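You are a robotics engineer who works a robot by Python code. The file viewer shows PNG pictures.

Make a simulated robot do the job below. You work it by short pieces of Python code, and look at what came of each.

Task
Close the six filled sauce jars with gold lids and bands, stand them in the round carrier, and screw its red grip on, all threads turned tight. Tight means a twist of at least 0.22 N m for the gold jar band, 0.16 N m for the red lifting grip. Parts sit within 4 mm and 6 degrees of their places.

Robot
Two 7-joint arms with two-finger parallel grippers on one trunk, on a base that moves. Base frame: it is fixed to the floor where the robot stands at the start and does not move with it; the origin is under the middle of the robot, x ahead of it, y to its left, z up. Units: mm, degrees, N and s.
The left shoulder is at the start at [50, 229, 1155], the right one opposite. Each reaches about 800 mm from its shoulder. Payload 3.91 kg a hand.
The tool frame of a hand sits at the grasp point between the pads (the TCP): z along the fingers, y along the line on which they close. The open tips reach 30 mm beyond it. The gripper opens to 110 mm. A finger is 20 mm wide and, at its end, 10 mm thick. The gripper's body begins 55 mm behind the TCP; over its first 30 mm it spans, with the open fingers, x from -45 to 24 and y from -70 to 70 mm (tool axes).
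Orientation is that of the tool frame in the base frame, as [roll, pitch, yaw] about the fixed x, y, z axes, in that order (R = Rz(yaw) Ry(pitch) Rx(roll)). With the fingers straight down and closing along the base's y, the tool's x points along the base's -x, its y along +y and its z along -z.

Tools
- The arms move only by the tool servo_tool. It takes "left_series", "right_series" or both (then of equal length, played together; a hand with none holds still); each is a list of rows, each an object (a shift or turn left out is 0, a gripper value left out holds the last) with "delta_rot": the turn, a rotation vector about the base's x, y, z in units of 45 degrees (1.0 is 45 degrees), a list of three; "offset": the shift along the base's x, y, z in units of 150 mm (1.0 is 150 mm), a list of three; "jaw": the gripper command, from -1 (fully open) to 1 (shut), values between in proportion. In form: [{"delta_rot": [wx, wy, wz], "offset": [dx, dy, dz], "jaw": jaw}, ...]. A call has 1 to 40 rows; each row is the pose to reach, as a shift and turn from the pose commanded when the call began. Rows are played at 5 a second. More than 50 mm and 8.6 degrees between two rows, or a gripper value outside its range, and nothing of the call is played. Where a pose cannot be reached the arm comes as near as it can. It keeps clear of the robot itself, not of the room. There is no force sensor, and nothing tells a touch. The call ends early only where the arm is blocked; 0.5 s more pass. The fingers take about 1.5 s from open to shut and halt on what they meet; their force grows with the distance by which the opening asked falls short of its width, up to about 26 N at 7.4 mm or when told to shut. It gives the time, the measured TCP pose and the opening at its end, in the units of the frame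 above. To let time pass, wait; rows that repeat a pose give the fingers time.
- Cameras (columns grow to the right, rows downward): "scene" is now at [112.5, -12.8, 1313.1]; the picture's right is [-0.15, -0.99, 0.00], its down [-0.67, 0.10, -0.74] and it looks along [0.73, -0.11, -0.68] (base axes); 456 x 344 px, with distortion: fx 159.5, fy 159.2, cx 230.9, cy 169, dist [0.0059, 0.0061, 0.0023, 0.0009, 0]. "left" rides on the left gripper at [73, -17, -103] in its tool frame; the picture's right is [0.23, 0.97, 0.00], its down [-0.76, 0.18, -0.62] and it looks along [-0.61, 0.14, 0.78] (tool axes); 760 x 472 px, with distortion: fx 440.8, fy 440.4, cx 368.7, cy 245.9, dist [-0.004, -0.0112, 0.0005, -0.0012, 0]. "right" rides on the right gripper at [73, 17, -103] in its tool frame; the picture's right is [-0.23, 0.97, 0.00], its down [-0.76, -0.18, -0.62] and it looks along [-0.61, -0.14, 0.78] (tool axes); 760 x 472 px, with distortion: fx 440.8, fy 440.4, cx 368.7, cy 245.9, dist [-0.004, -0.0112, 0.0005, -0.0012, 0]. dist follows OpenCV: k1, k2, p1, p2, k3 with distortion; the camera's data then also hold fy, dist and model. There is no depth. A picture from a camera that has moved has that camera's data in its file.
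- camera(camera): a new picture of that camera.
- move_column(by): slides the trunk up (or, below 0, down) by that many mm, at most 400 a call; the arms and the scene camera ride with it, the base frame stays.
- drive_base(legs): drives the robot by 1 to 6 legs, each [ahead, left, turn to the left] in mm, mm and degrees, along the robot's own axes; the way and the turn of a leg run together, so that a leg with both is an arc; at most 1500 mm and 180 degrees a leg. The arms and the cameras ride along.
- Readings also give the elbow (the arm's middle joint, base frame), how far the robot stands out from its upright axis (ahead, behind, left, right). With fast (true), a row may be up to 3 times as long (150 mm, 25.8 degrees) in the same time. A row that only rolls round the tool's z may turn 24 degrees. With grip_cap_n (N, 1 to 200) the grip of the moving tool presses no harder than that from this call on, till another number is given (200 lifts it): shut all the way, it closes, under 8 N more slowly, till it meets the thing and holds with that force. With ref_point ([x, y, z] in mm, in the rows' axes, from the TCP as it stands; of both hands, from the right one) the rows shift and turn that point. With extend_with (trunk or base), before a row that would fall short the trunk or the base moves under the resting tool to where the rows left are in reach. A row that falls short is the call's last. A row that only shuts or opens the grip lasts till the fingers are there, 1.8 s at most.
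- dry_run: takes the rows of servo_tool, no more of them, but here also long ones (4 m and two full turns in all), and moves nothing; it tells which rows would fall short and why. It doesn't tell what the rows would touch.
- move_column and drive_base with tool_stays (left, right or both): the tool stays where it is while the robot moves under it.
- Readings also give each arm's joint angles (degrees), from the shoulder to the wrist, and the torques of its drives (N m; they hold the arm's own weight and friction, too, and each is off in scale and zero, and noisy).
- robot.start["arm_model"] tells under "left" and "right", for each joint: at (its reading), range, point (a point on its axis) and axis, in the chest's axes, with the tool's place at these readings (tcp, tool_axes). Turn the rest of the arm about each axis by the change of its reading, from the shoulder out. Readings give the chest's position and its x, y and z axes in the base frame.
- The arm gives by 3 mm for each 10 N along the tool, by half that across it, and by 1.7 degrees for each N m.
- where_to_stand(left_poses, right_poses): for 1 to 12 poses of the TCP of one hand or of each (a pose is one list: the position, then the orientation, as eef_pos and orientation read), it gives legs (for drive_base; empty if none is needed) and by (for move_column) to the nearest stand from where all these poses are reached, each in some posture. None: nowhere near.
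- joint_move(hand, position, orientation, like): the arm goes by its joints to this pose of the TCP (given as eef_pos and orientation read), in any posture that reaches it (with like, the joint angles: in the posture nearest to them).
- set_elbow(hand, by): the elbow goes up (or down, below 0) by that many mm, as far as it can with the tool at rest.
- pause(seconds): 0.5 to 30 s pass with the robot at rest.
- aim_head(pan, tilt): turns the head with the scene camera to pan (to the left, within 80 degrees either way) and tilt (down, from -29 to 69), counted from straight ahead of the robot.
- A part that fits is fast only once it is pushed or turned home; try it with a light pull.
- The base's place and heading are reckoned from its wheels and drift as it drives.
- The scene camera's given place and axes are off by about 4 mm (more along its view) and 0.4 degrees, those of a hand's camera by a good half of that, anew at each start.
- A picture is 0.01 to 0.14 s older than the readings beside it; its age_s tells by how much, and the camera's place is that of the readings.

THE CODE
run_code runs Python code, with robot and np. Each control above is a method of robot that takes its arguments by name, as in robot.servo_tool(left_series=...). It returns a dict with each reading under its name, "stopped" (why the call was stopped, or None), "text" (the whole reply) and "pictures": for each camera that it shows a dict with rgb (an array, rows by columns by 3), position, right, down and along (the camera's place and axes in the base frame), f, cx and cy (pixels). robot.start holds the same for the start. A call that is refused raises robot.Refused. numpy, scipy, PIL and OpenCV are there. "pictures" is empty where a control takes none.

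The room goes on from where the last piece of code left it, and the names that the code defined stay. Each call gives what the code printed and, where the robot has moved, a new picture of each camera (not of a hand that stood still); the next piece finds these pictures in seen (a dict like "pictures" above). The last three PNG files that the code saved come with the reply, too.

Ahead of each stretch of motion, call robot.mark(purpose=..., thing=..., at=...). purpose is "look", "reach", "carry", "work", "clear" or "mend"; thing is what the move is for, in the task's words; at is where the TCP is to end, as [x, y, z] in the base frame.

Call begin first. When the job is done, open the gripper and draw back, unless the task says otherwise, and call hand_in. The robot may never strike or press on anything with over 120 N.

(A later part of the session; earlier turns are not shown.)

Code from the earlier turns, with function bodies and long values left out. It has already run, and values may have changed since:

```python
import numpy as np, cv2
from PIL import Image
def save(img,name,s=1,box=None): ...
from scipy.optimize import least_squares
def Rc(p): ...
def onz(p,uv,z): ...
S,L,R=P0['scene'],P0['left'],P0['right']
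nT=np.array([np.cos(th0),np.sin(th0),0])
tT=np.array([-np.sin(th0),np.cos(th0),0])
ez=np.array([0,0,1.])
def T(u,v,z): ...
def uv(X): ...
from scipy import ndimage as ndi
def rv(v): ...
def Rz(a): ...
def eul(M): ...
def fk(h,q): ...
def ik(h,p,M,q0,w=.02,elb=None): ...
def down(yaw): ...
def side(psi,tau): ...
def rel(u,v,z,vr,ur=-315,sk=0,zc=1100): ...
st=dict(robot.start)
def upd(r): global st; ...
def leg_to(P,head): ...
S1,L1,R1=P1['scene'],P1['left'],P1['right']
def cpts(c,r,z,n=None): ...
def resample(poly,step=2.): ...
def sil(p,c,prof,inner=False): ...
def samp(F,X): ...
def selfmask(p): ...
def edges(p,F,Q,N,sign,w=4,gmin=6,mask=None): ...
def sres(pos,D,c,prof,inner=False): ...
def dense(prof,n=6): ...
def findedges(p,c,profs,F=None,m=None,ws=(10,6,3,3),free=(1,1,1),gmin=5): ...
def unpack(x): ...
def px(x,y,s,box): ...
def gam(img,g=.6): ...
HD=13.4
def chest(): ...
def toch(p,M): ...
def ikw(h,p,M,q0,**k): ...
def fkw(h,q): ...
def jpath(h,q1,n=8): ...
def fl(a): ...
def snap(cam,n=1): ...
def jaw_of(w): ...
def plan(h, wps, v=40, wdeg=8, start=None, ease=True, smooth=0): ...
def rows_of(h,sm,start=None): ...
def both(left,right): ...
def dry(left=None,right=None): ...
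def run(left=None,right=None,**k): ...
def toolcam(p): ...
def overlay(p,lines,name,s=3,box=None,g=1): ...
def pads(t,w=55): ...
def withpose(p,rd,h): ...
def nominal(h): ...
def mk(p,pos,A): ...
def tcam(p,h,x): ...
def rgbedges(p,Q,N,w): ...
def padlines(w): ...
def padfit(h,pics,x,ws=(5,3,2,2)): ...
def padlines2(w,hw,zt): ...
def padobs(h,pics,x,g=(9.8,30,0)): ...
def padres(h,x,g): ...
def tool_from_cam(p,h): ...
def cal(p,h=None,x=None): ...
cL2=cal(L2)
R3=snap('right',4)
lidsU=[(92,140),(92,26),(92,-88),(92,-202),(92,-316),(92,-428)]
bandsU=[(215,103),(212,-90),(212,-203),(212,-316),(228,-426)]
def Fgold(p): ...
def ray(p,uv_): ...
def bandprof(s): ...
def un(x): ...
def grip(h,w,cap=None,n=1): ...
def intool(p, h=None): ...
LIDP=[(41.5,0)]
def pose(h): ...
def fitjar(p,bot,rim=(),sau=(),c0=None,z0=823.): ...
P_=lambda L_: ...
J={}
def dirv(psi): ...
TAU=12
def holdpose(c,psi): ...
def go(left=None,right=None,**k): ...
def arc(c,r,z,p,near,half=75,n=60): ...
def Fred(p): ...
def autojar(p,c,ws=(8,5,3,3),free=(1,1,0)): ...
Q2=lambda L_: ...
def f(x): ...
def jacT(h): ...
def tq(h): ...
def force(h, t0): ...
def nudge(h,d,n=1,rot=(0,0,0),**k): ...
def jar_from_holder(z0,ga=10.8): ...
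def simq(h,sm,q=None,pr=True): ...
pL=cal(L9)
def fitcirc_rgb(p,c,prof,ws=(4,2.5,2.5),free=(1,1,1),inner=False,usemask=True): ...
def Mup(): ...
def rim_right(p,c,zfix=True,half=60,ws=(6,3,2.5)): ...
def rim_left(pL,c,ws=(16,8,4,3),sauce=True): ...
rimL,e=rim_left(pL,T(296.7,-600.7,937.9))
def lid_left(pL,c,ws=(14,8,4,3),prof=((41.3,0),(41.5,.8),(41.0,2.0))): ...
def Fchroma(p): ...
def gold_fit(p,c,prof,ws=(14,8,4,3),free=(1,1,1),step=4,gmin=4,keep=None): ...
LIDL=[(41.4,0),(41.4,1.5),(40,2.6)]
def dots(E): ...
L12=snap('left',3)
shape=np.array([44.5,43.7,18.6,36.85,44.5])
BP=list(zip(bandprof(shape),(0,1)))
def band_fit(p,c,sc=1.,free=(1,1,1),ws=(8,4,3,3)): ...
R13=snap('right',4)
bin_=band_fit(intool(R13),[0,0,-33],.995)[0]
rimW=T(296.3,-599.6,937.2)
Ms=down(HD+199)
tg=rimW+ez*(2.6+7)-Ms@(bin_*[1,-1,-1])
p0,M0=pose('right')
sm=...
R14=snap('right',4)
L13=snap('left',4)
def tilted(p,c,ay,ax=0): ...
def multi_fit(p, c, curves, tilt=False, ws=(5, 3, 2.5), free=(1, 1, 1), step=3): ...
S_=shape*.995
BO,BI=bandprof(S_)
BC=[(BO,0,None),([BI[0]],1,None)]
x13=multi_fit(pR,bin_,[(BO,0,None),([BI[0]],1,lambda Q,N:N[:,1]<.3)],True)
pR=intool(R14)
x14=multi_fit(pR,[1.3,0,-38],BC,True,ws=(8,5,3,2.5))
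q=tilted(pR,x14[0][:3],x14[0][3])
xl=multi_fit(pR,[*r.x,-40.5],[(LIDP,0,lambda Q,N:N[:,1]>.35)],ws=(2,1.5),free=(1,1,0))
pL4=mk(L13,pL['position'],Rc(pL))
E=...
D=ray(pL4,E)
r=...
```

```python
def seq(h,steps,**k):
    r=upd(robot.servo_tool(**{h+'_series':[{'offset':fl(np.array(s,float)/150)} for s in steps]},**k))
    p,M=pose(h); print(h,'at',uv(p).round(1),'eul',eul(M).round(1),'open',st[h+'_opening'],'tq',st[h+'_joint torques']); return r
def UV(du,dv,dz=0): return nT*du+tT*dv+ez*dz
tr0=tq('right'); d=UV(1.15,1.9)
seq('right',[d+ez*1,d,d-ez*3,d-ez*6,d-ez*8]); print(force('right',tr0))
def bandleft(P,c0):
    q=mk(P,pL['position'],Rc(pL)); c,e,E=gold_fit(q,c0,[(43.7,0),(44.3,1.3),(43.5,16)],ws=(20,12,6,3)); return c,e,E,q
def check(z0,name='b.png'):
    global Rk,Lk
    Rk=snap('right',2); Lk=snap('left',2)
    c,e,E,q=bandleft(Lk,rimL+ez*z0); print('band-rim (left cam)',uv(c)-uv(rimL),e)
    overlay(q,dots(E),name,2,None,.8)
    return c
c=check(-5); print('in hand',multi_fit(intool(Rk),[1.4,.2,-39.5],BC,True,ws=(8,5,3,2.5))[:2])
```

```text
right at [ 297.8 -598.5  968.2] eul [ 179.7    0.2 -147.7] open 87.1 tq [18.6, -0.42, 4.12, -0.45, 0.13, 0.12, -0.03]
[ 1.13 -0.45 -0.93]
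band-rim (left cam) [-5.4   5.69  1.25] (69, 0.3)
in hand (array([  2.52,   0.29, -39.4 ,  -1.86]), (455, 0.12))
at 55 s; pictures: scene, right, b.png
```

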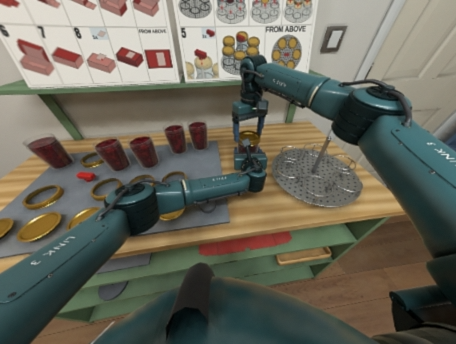

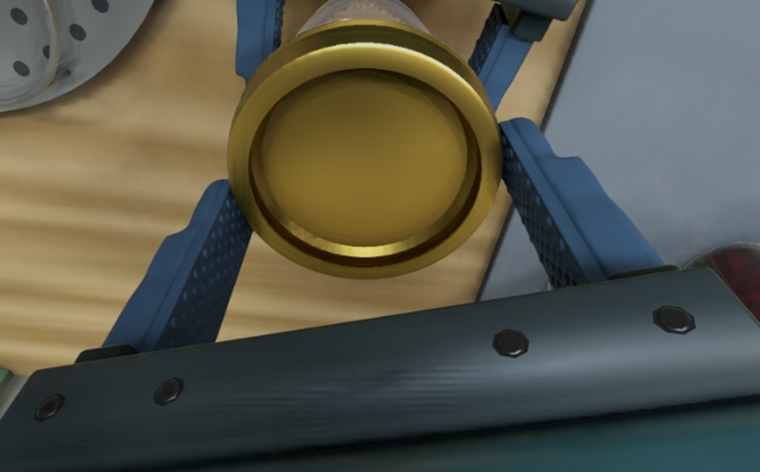

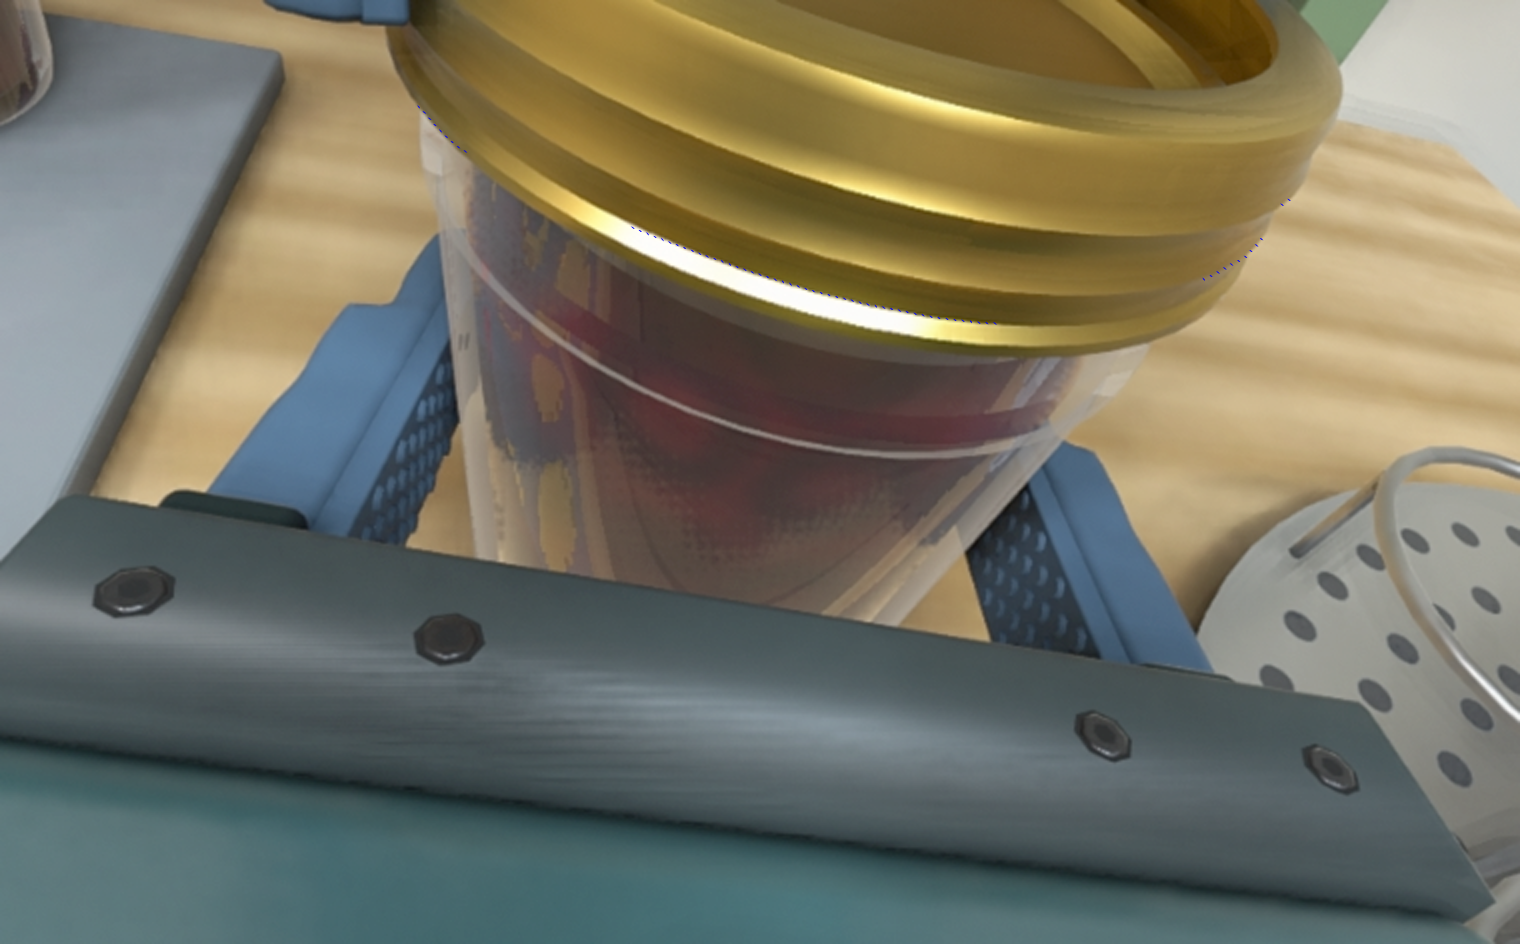

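```python
def low_outline(P,thr=62,x0=205,x1=640):
    F=Fchroma(P); m=ndi.binary_opening(F>thr,iterations=1); white=P['rgb'].min(-1)>205
    lab,n=ndi.label(m|white); sz=ndi.sum(m[:120,300:600],lab[:120,300:600],range(1,n+1)); M=lab==1+int(np.argmax(sz)); E=[]
    for x in range(x0,x1,4):
        ys=np.nonzero(M[:300,x])[0]
        if len(ys) and ys.max()>4:
            y=ys.max(); a,b_=F[y,x],F[y+1,x]; E.append((x,y+np.clip((a-thr)/(a-b_+1e-6),0,1)))
    return np.array(E)
BLO=dense([(43.9,0),(44.4,1.3),(43.6,16)],2)
def bandleft(P,c0,prof=BLO):
    q=mk(P,pL['position'],Rc(pL)); E=low_outline(P); D=ray(q,E)
    r=least_squares(lambda x:sres(q['position'],D,x,prof),c0,loss='cauchy',f_scale=.5); r=least_squares(lambda x:sres(q['position'],D,x,prof),r.x,loss='cauchy',f_scale=.15)
    return r.x,(len(E),round(float(np.median(np.abs(r.fun))),2)),E,q
c,e,E,q=bandleft(Lk,rimL-ez*6); print(uv(c)-uv(rimL),e)
c,e,E,q=bandleft(L12,rimL,dense(LIDL,2)); print('lid',uv(c)-uv(rimL),e)
nudge('right',[0,0,-4],2); print(force('right',tr0)); c=check(-10); print('in hand',multi_fit(intool(Rk),[1.4,.2,-39.5],BC,True,ws=(8,5,3,2.5))[:2])
```

```text
[-1.65  1.62 -4.93] (109, 0.05)
lid [ 0.88  0.2  -0.6 ] (98, 0.04)
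right at [ 297.3 -598.2  966.9] eul [ 180.     0.2 -147.6] open 87.6 q7 -167.0 tq [16.49, -1.01, 3.83, 0.49, 0.47, -0.49, 0.02]
[-0.56 -3.42  3.08]
band-rim (left cam) [ 0.26  0.01 -9.36] (109, 0.08)
in hand (array([  2.44,   0.22, -39.68,  -0.67]), (454, 0.09))
at 56 s; pictures: scene, b.png
```

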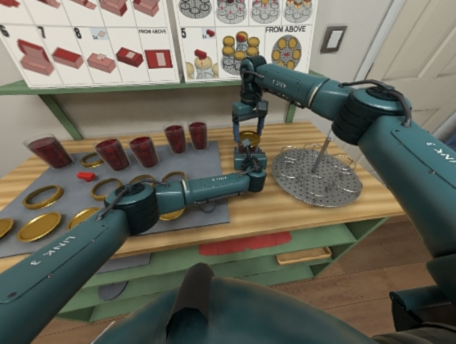

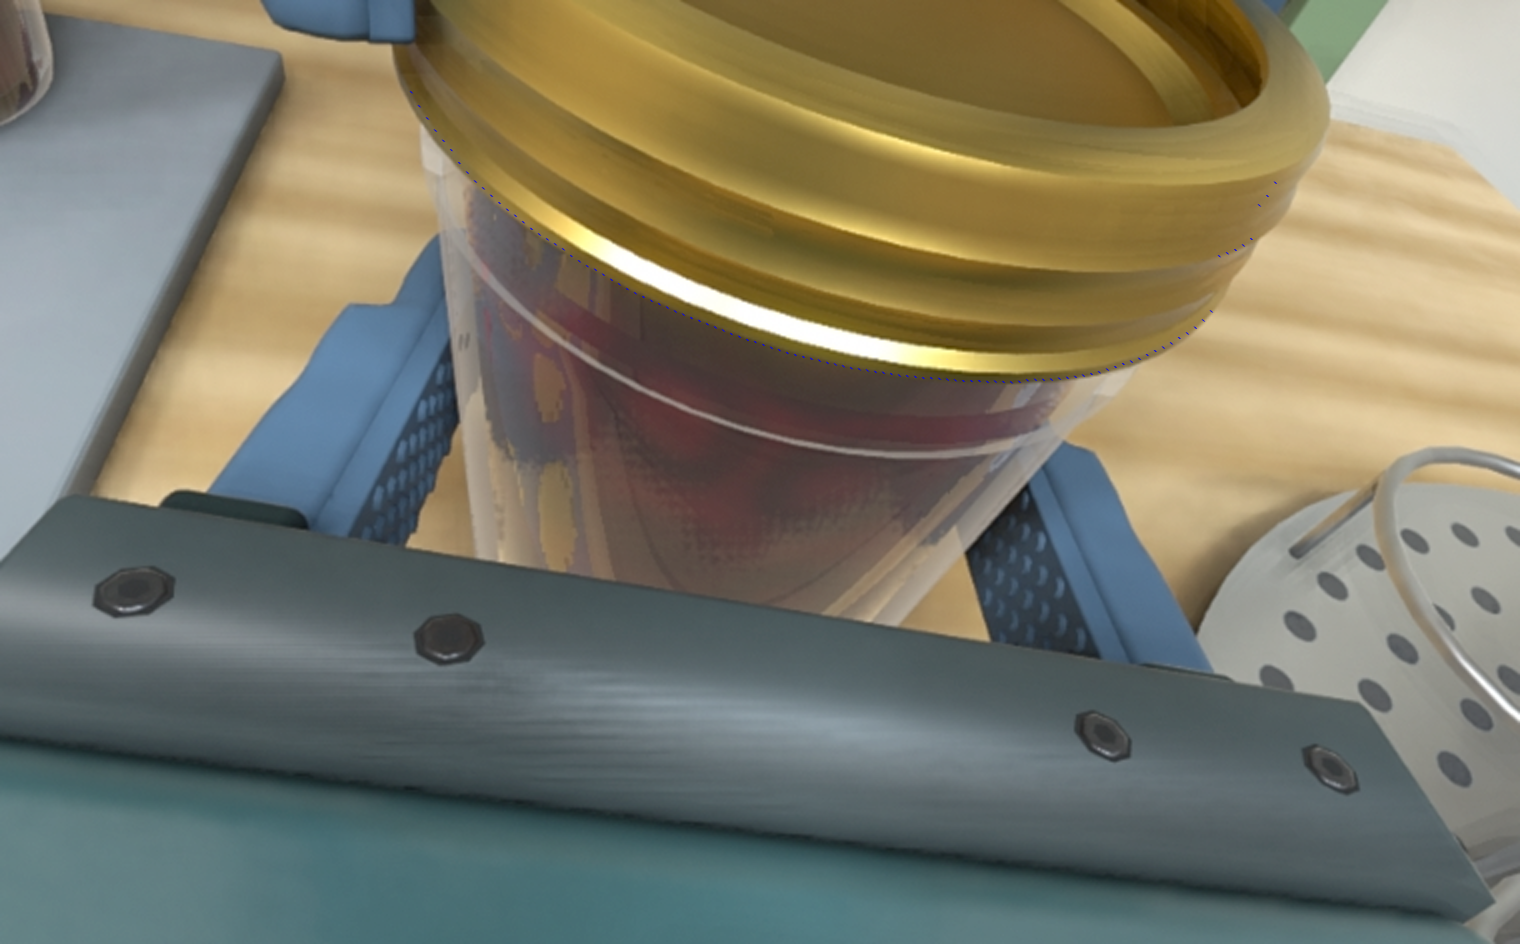

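```python
def screw(ang,b,dz,step=16,h='right',shift=(0,0,0),**k):
    # turn clockwise by ang about the vertical through the tool point b (x, y in tool axes), sinking dz
    M0=pose(h)[1]; r0=M0@np.array([b[0],b[1],0.]); n=int(np.ceil(abs(ang)/step)); rows=[]
    for i in range(1,n+1):
        a=ang*i/n; off=r0-Rz(-a)@r0-ez*dz*i/n+np.array(shift)*min(1,i/2); rows.append({'offset':fl(off/150),'delta_rot':[0,0,-a/45]})
    r=upd(robot.servo_tool(**{h+'_series':rows},**k)); p,M=pose(h)
    print(h,'at',uv(p).round(1),'eul',eul(M).round(1),'open',st[h+'_opening'],'q7',st[h+'_joint angles'][6],'tq',st[h+'_joint torques'],'| other tq',st[('left' if h=='right' else 'right')+'_joint torques']); return r
robot.mark(purpose='work',thing='first gold band',at=fl(pose('right')[0]-ez*6))
try: screw(90,(2.1,-.2),1.8,step=15,shift=UV(0,-.5),grip_cap_n=9)
except robot.Refused as ex:
    print(ex); screw(90,(2.1,-.2),1.8,step=8.4,shift=UV(0,-.5),grip_cap_n=9)
print(force('right',tr0)); c=check(-10); print('in hand',multi_fit(intool(Rk),[2,.2,-39.5],BC,True,ws=(8,5,3,2.5))[:2])
```

```text
right at [ 295.6 -602.2  966. ] eul [-179.9    0.1  122.8] open 87.6 q7 -77.5 tq [17.39, -0.81, 4.23, -0.02, 0.32, -0.84, 0.04] | other tq [11.31, -2.74, 5.34, 3.9, -0.42, -0.05, 0.08]
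[-2.64 -3.51  1.86]
band-rim (left cam) [  0.92  -0.01 -11.43] (105, 0.06)
in hand (array([  2.  ,   0.33, -39.42,   0.54]), (475, 0.11))
at 57 s; pictures: scene, right, b.png
```

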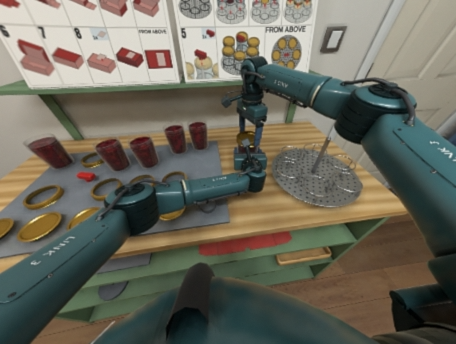

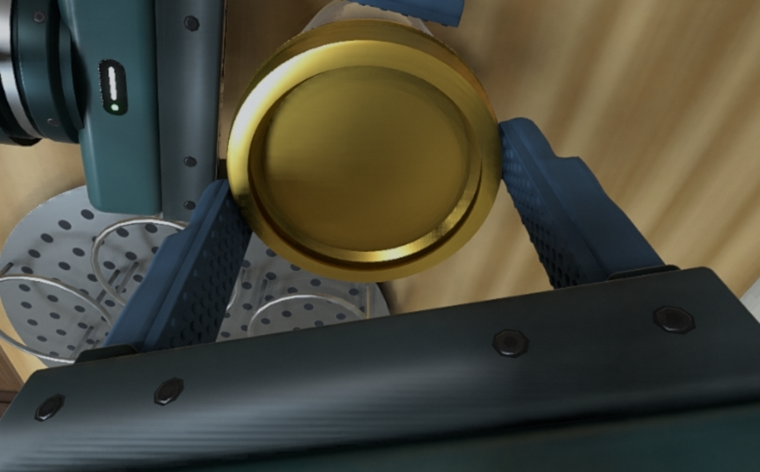

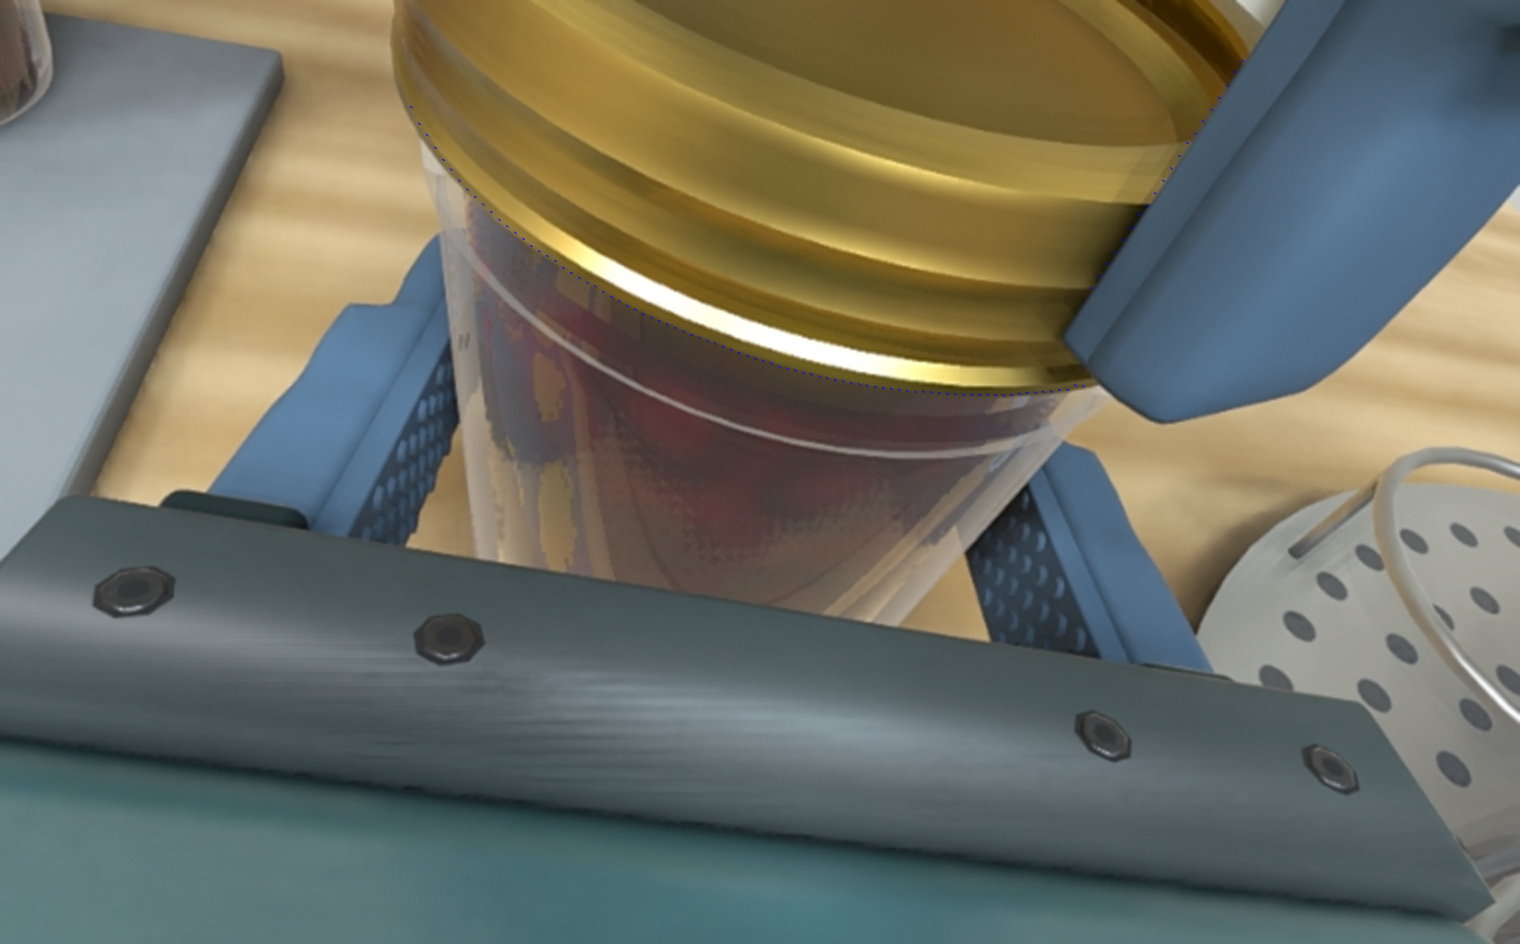

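```python
screw(150,(2.0,-.2),2.8,step=17,shift=(-.4,-.5,0))
print(force('right',tr0)); c=check(-13); print('in hand',multi_fit(intool(Rk),[2,.2,-39.5],BC,True,ws=(8,5,3,2.5))[:2])
```

```text
right at [ 292.3 -598.3  962.9] eul [179.8   0.1 -27.1] open 87.6 q7 73.6 tq [17.75, -0.09, 3.62, -1.59, -0.52, -0.85, 0.03] | other tq [11.18, -2.75, 5.52, 4.85, -0.12, 0.09, -0.08]
[-5.11 -0.3   1.84]
band-rim (left cam) [ -0.1    0.12 -13.02] (108, 0.07)
in hand (array([  1.84,   0.28, -38.37,  -0.52]), (481, 0.12))
at 59 s; pictures: scene, right, b.png
```

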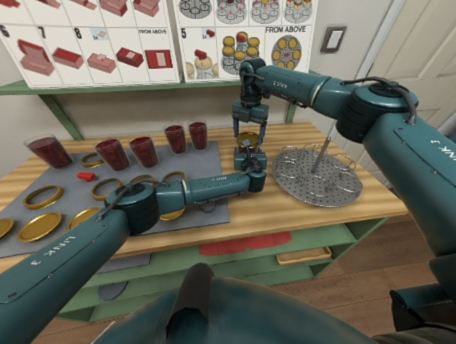

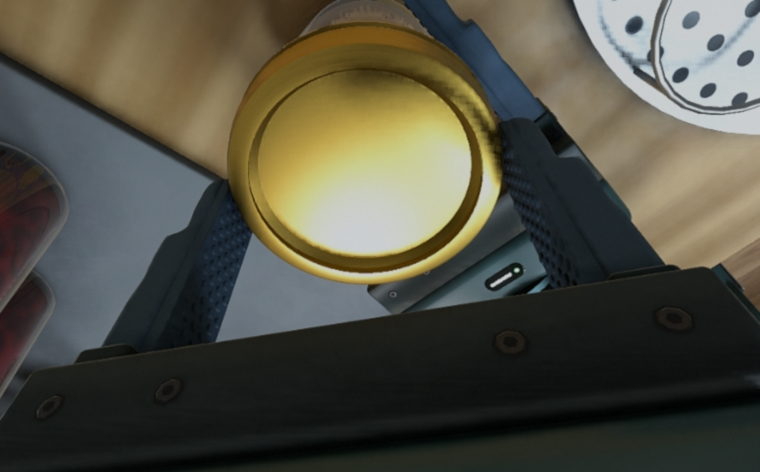

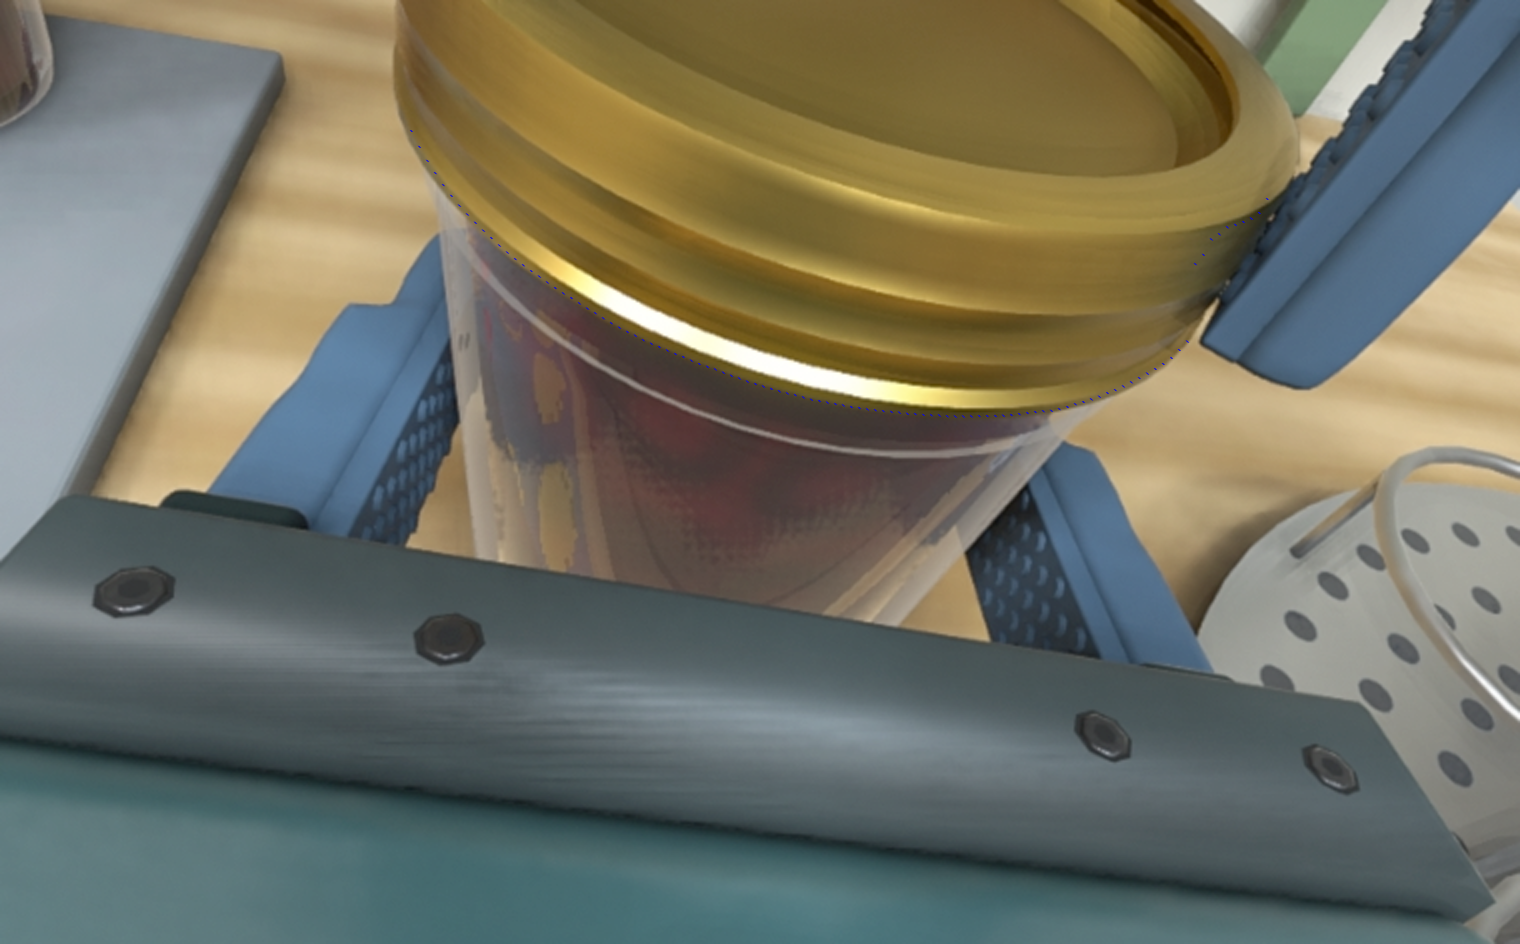

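```python
tot=240
for i in range(5):
    a=min(20,168-st['right_joint angles'][6])
    if a<3: break
    screw(a,(1.9,-.2),a*5.5/360,step=10,shift=(-.5,0,0) if i==0 else (0,0,0)); tot+=a; print(tot)
    if tq('right')[6]>.35: break
c=check(-14); print('in hand',multi_fit(intool(Rk),[2,.2,-38.5],BC,True,ws=(8,5,3,2.5))[:2])
```

```text
right at [ 293.6 -597.2  963. ] eul [179.7   0.  -47. ] open 86.8 q7 93.2 tq [16.91, -0.13, 3.55, -0.89, -0.17, -0.48, 0.05] | other tq [11.53, -3.59, 5.55, 4.13, -0.22, -0.16, 0.01]
260
right at [ 293.4 -596.7  962.1] eul [179.8   0.  -67. ] open 86.8 q7 113.1 tq [16.58, -0.59, 3.45, -0.44, 0.24, 0.02, 0.03] | other tq [11.01, -2.56, 5.27, 4.17, -0.14, 0.1, -0.02]
280
right at [ 294.9 -596.8  962. ] eul [179.8   0.  -87.4] open 86.8 q7 133.2 tq [16.47, -1.26, 3.74, -0.39, 0.42, -0.17, 0.06] | other tq [11.29, -2.69, 5.39, 4.58, 0.0, 0.11, -0.03]
300
right at [ 295.4 -597.1  960.8] eul [ 179.9    0.1 -107.5] open 86.8 q7 153.1 tq [16.29, -0.46, 3.43, -0.84, 0.25, 0.03, 0.05] | other tq [10.9, -2.63, 5.55, 4.11, 0.03, 0.06, -0.05]
320
right at [ 295.8 -597.7  960.7] eul [ 179.9    0.  -122.1] open 86.8 q7 167.5 tq [17.12, -0.23, 3.6, -0.69, 0.32, 0.21, 0.08] | other tq [10.6, -2.84, 5.43, 4.81, -0.27, 0.1, 0.09]
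334.9
band-rim (left cam) [  0.73  -0.24 -15.59] (92, 0.08)
in hand (array([  1.73,   0.26, -38.32,   0.15]), (465, 0.13))
at 63 s; pictures: scene, right, b.png
```

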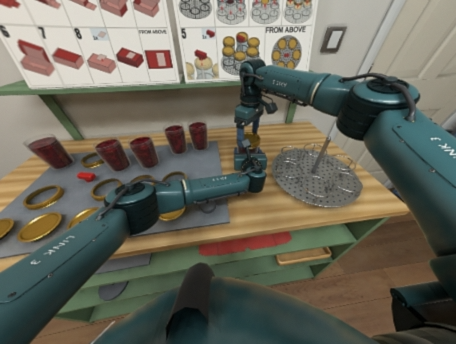

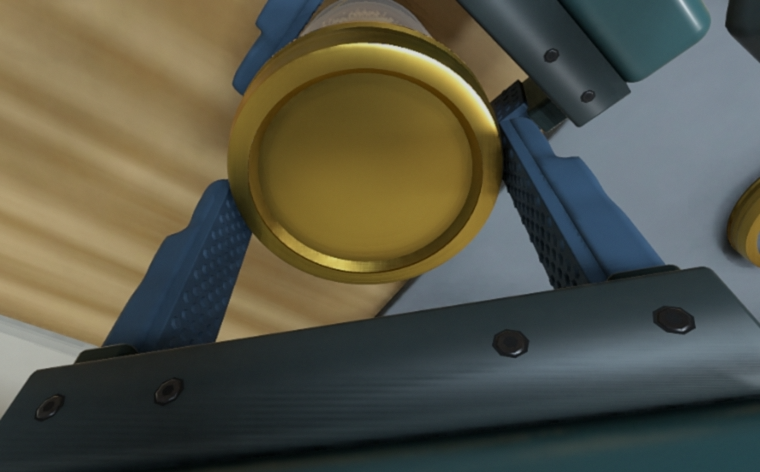

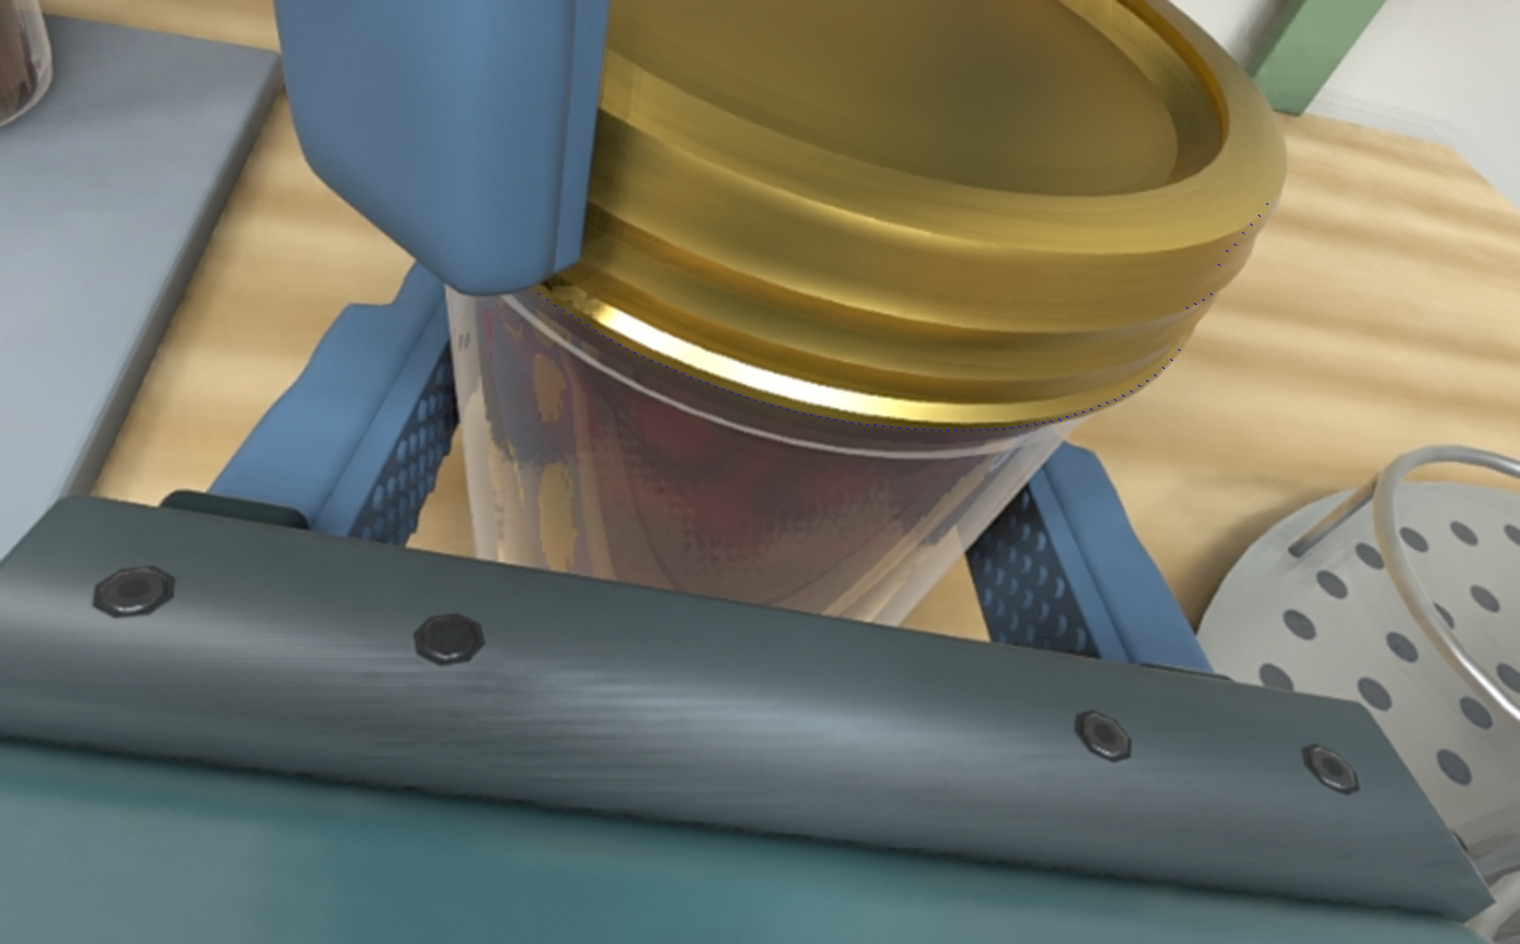

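```python
def rewind(ang,b,dz=0,w=97,h='right'):
    grip(h,w)
    screw(-ang,b,dz,step=22,h=h)
    grip(h,0)
rewind(100,(1.7,-.2),dz=2.5)
for i in range(8):
    screw(12,(1.7,-.2),.15,step=6); tot+=12; print(tot)
    if tq('right')[6]>.35: break
c=check(-16); print('in hand',multi_fit(intool(Rk),[2,.2,-36.5],BC,True,ws=(8,5,3,2.5))[:2])
```

```text
right opening 97.3 tq [18.46, 0.87, 4.21, -1.08, -0.04, 0.0, -0.02]
right at [ 293.2 -598.5  957.7] eul [179.7   0.1 -22.2] open 97.3 q7 68.6 tq [18.47, 0.17, 4.29, -0.53, -0.04, 0.06, -0.07] | other tq [10.73, -3.01, 5.48, 4.13, -0.1, -0.05, 0.0]
right opening 88.6 tq [18.5, 0.03, 4.22, -0.72, 0.01, 0.07, 0.0]
right at [ 292.7 -597.8  957.6] eul [179.7   0.  -34. ] open 88.7 q7 80.3 tq [19.09, 0.38, 4.24, -0.49, 0.08, 0.01, 0.23] | other tq [10.89, -3.3, 5.56, 3.28, -0.21, -0.13, 0.07]
346.9
right at [ 293.2 -598.4  957.3] eul [179.7   0.  -46.1] open 87.2 q7 92.5 tq [18.97, 0.38, 4.36, -0.8, 0.2, -0.04, 0.25] | other tq [10.7, -2.13, 5.53, 3.79, -0.08, -0.01, -0.03]
358.9
right at [ 293.4 -598.2  956.2] eul [179.9   0.1 -57.6] open 87.3 q7 103.8 tq [19.17, 0.46, 4.46, -1.13, 0.17, 0.0, 0.38] | other tq [10.98, -2.19, 5.4, 3.91, -0.1, 0.01, 0.02]
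370.9
band-rim (left cam) [  2.52  -0.38 -17.59] (97, 0.12)
in hand (array([  0.97,   0.35, -34.77,   0.41]), (485, 0.12))
at 68 s; pictures: scene, right, b.png
```

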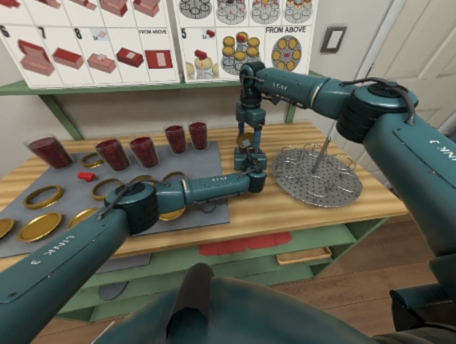

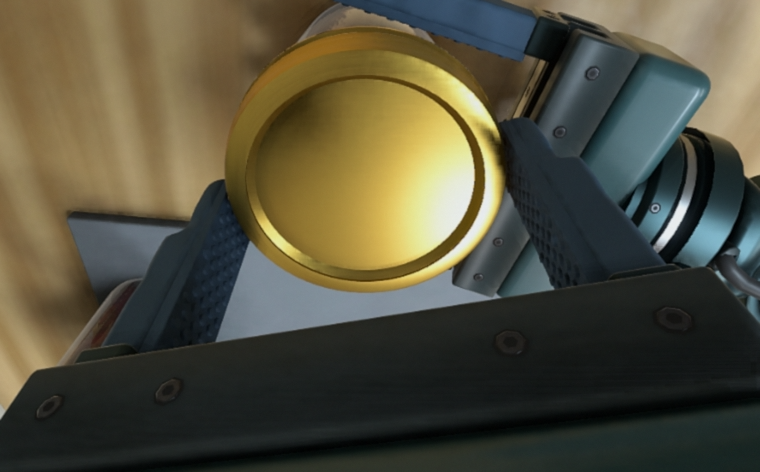

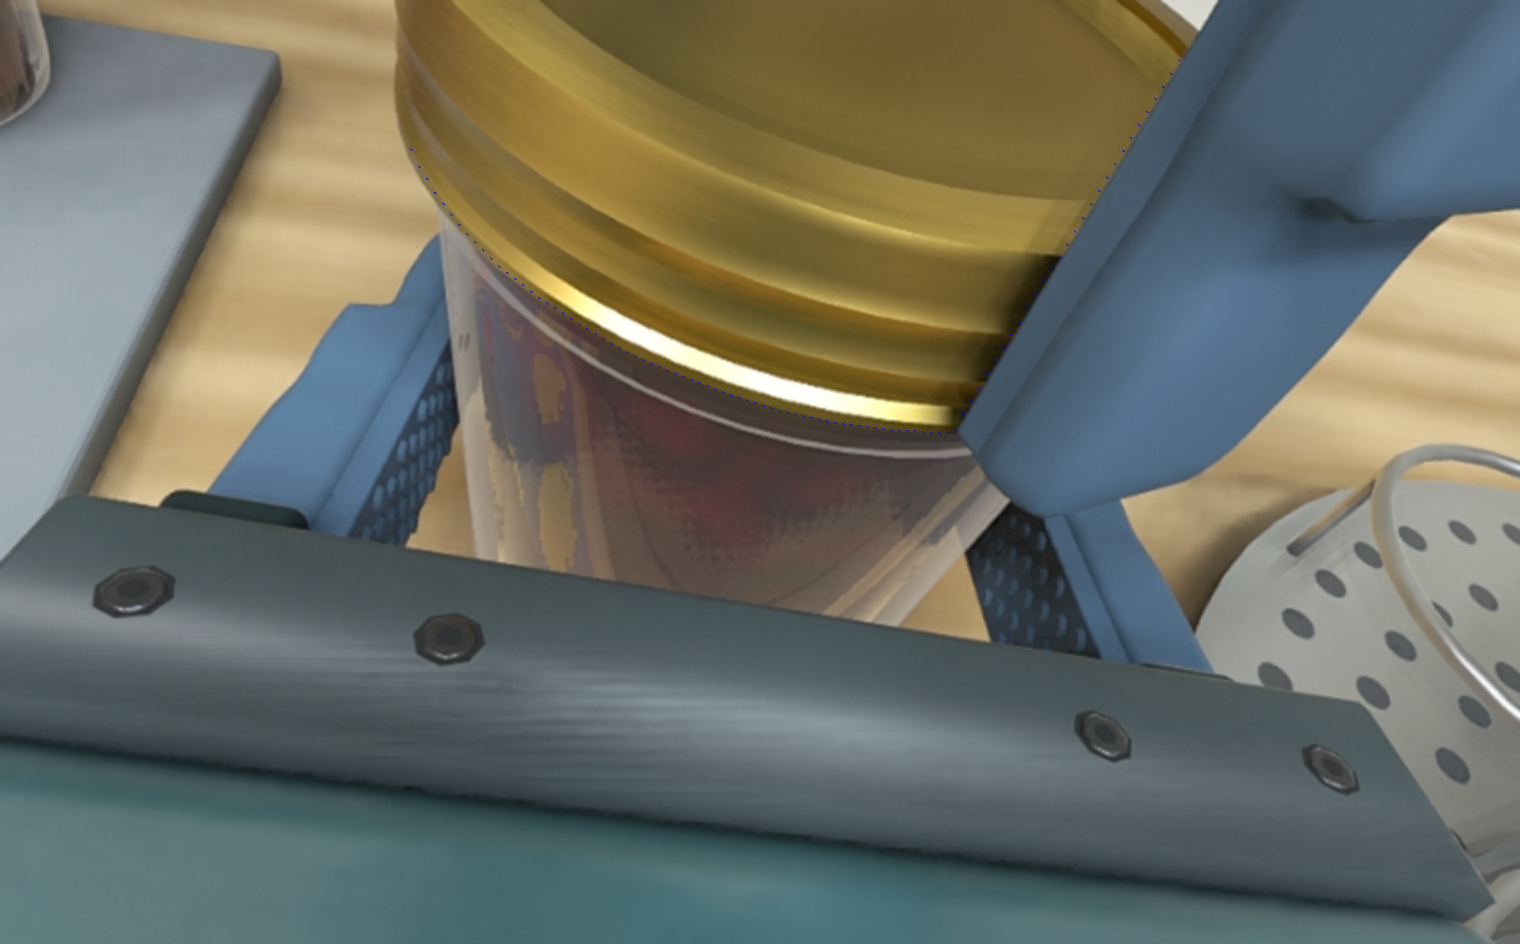

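```python
screw(8,(1.2,-.2),.05,step=4); tot+=8
Lk2=snap('left',2)
d=np.abs(Lk2['rgb'].astype(int)-Lk['rgb']).sum(-1).clip(0,255).astype('u1'); save(np.dstack([d]*3),'a.png',1.5)
```

```text
right at [ 292.8 -594.9  956.7] eul [179.8   0.2 -65. ] open 88.7 q7 111.6 tq [19.27, 3.55, 2.98, -2.58, -1.15, 0.61, 0.69] | other tq [10.74, -1.6, 5.15, 3.01, 0.1, -0.83, 0.27]
at 69 s; pictures: scene, right, a.png
```

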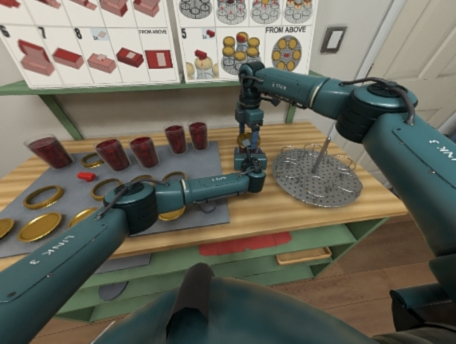

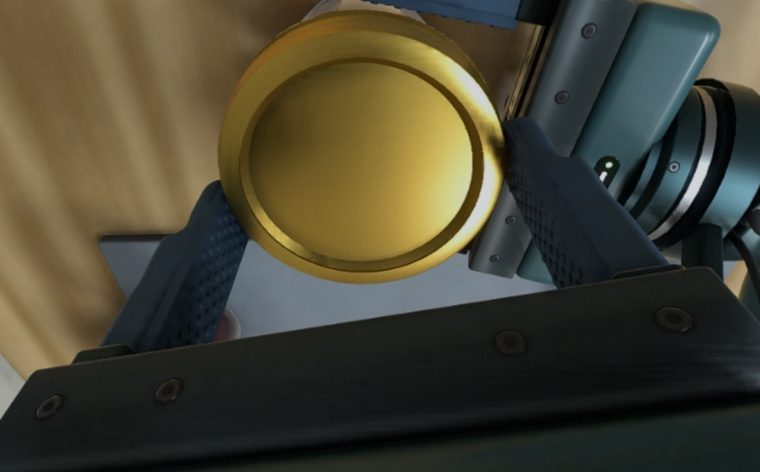

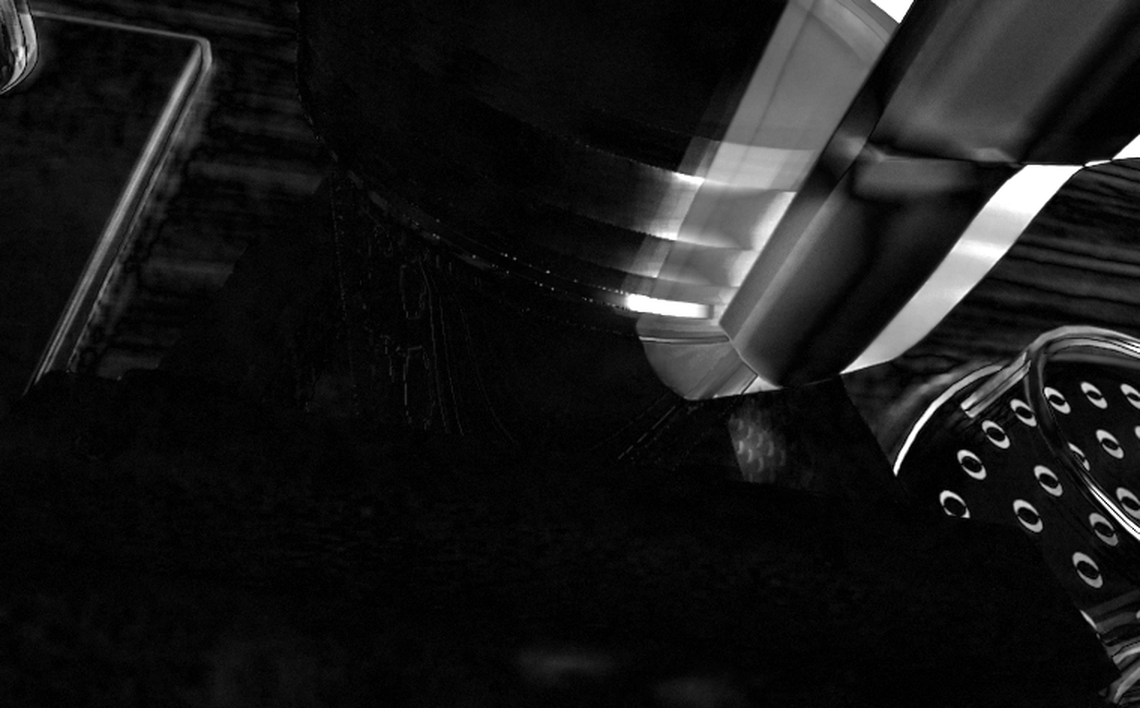

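```python
ZM=825.5; ZT=815.8; JH=121.5
cLs=cal(L,'left'); cRs=cal(R,'right'); cL1=cal(L1,'left')
tmp={}
for nm,p,lst in (('L',cLs,[0,1,2,3,4]),('R',cRs,[3,4,5]),('L1',cL1,[3,4]),('R3',cal(R3),[4,5])):
    for i in lst:
        c=findedges(p,T(*lidsU[i],848.4),[(LIDP,0)],ws=(12,6,3,3),free=(1,1,0))[0]; tmp[nm,i]=uv(c); print(nm,'lid',i,uv(c)[:2])
for nm,p,lst in (('L',cLs,[1,2]),('L1',cL1,[2,3,4])):
    for i in lst:
        c=findedges(p,T(*bandsU[i],ZM),BP,ws=(12,6,3,3),free=(1,1,0))[0]; print(nm,'band',i,uv(c)[:2])
print('bandA',uv(onz(cLs,(583,193),ZM+1)),uv(onz(cLs,(599,225),ZM+15)))
print('bandB',uv(onz(cLs,(478,314),ZM+1)),uv(onz(cL2,(54,163),ZM+1)),uv(onz(cL2,(20,110),ZM+18)))
print('grip',uv(onz(cLs,(460,283),ZM+28)),uv(onz(cLs,(457,265),ZM)))
for k in 'BCDE':
    c0={'B':T(348,-95,0),'C':J['C'],'D':J['D'],'E':J['E']}[k].copy(); c0[2]=ZM; print(k,uv(autojar(cL2,c0)[0]))
```

```text
L lid 0 [ 96.41 134.98]
L lid 1 [96.03 23.71]
L lid 2 [ 93.26 -87.08]
L lid 3 [  94.7  -199.78]
L lid 4 [  95.14 -315.48]
R lid 3 [  93.39 -201.26]
R lid 4 [  94.15 -317.19]
R lid 5 [  88.36 -425.55]
L1 lid 3 [  99.08 -207.41]
L1 lid 4 [  99.74 -322.6 ]
R3 lid 4 [  96.92 -323.42]
R3 lid 5 [  91.69 -431.34]
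L band 1 [216.77 -88.71]
L band 2 [ 216.09 -201.27]
L1 band 2 [ 219.58 -205.82]
L1 band 3 [ 218.56 -318.46]
L1 band 4 [ 231.51 -429.12]
bandA [174.58 119.91 826.5 ] [206.03 141.12 840.5 ]
bandB [359.46  37.06 826.5 ] [406.46 -17.38 826.5 ] [448.47  14.37 843.5 ]
grip [277.82  -1.1  853.5 ] [274.89  -0.45 825.5 ]
B [346.29 -93.84 825.5 ]
C [ 345.55 -207.15  825.5 ]
D [ 420.34 -318.32  825.5 ]
E [ 433.06 -413.3   825.5 ]
at 69 s; pictures: none, as the robot has not moved
```

```python
OBJ={}
def put(n,c,r,top): OBJ[n]=[np.array([c[0],c[1]],float),r,top]
for i,q in enumerate([(99,129),(98,18),(96,-93),(97,-206),(97,-322.5),(92,-431)]):
    put('peg%d'%i,T(*q,0),23,846)
    if i<5: put('lid%d'%i,T(*q,0),42,850)
for n,q in dict(band3=(218,-319),band2=(218,-206),band1=(219,-93),bandA=(220,100),bandB=(405,28)).items(): put(n,T(*q,0),45,845)
for n,q in dict(B=(347,-94),C=(347,-207),D=(423,-319),E=(436,-414),A=(400,148)).items(): put(n,T(*q,0),44,948)
put('F',T(295,-599,0),45,942); put('grip',T(278,-6,0),32,865); put('post',T(187,-835,0),9,983); put('carrier',T(187,-835,0),160,862)
def boxpts(x,y,z,s=12):
    g=[np.linspace(a,b_,max(2,int((b_-a)/s)+1)) for a,b_ in (x,y,z)]; return np.array(np.meshgrid(*g)).reshape(3,-1).T
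def handpts(h,w):
    s=1 if h=='right' else -1; P=[boxpts((-24,24),(-68,68),(-100,-55)),boxpts((-45,-24),(-35,35),(-100,-58)),boxpts((62,100),(17*s-17,17*s+17),(-125,-92))]
    for sg in (1,-1):
        P+=[boxpts((-10,10),sorted((sg*w/2,sg*(w/2+10))),(0,30),10),boxpts((-11,11),sorted((sg*w/2,sg*(w/2+16))),(-55,0),10)]
    return np.vstack(P)
def cyl_dist(X,c,r,top):
    d=np.hypot(X[:,0]-c[0],X[:,1]-c[1])-r; z=X[:,2]-top; return np.where((d>0)&(z>0),np.hypot(d,z),np.maximum(d,z))
def clear(h,sm,ex=(),held=None,w=None,lim=25,q=None):
    sm2=[]; prev=None
    for s in sm:
        if prev is not None: sm2.append(((prev[0]+s[0])/2,s[1],s[2]))
        sm2.append(s); prev=s
    qs=simq(h,sm2,q); w=st[h+'_opening'] if w is None else w; best={}
    for i,((p,M,j),(qq,e)) in enumerate(zip(sm2,qs)):
        w=j if j else w; pts=fkw(h,qq)[2]; X=p+handpts(h,w)@M.T; Rr=np.zeros(len(X)); tag=['hand']*len(X)
        for a,b_,r_,t in ((p-M[:,2]*135,pts[5],42,'wrist'),(pts[5],pts[3],48,'forearm'),(pts[3],pts[1],62,'upper')):
            X=np.vstack([X,np.linspace(a,b_,12)]); Rr=np.r_[Rr,[r_]*12]; tag+=[t]*12
        if held is not None:
            Hh=p+held@M.T; X=np.vstack([X,Hh]); Rr=np.r_[Rr,np.zeros(len(Hh))]; tag+=['held']*len(Hh)
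        for n,(c,r_,top) in OBJ.items():
            if n in ex: continue
            d=cyl_dist(X,c,r_,top)-Rr; k=d.argmin()
            if d[k]<best.get(n,(lim,))[0]: best[n]=(round(float(d[k]),1),tag[k],i//2)
        u_=X@nT-456; d=np.where(u_>-5,X[:,2]-ZM,np.hypot(u_+5,np.maximum(X[:,2]-ZM,0)))-Rr; d[np.array(tag)=='held']=99; k=d.argmin()
        if d[k]<best.get('bench',(lim,))[0]: best['bench']=(round(float(d[k]),1),tag[k],i//2)
    print(h,'clearance',best); return best
def delay(h,sm,n): p,M=pose(h); return [(p,M,None)]*n+sm
robot.mark(purpose='clear',thing='first sauce jar',at=fl(T(150,-520,1040)))
grip('right',100); grip('left',102)
pr0,Mr0=pose('right'); pl0,Ml0=pose('left')
sr=plan('right',[(pr0+ez*40,None,None,20),(T(270,-600,1045),down(HD-50),None),(T(190,-540,1060),down(HD+0),None)],smooth=1)
sl=plan('left',[(pl0-dirv(-8)*70+ez*25,None,None,22),(T(190,-470,950),None,None),(T(180,-250,985),side(HD-10,TAU),None)],smooth=1)
clear('right',sr); clear('left',sl); print(len(sr),len(sl))
```

```text
right opening 100.3 tq [18.18, 0.01, 4.44, -0.91, 0.05, 0.0, 0.04]
left opening 102.2 tq [13.97, -2.41, 6.75, 3.22, -0.75, -0.3, -0.07]
sim end [107.  22. -87.  77. -76. 103.  57.] max err 0.0 elb [  14. -773. 1179.]
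right clearance {'F': (4.3, 'hand', 0)}
sim end [ 79.  65. -93. 135.  -2. -60. -90.] max err 0.0 elb [-119.   57. 1060.]
left clearance {'F': (5.0, 'hand', 0), 'carrier': (20.3, 'hand', 0), 'bench': (21.9, 'hand', 0)}
14 14
at 71 s; pictures: scene, right, left
```

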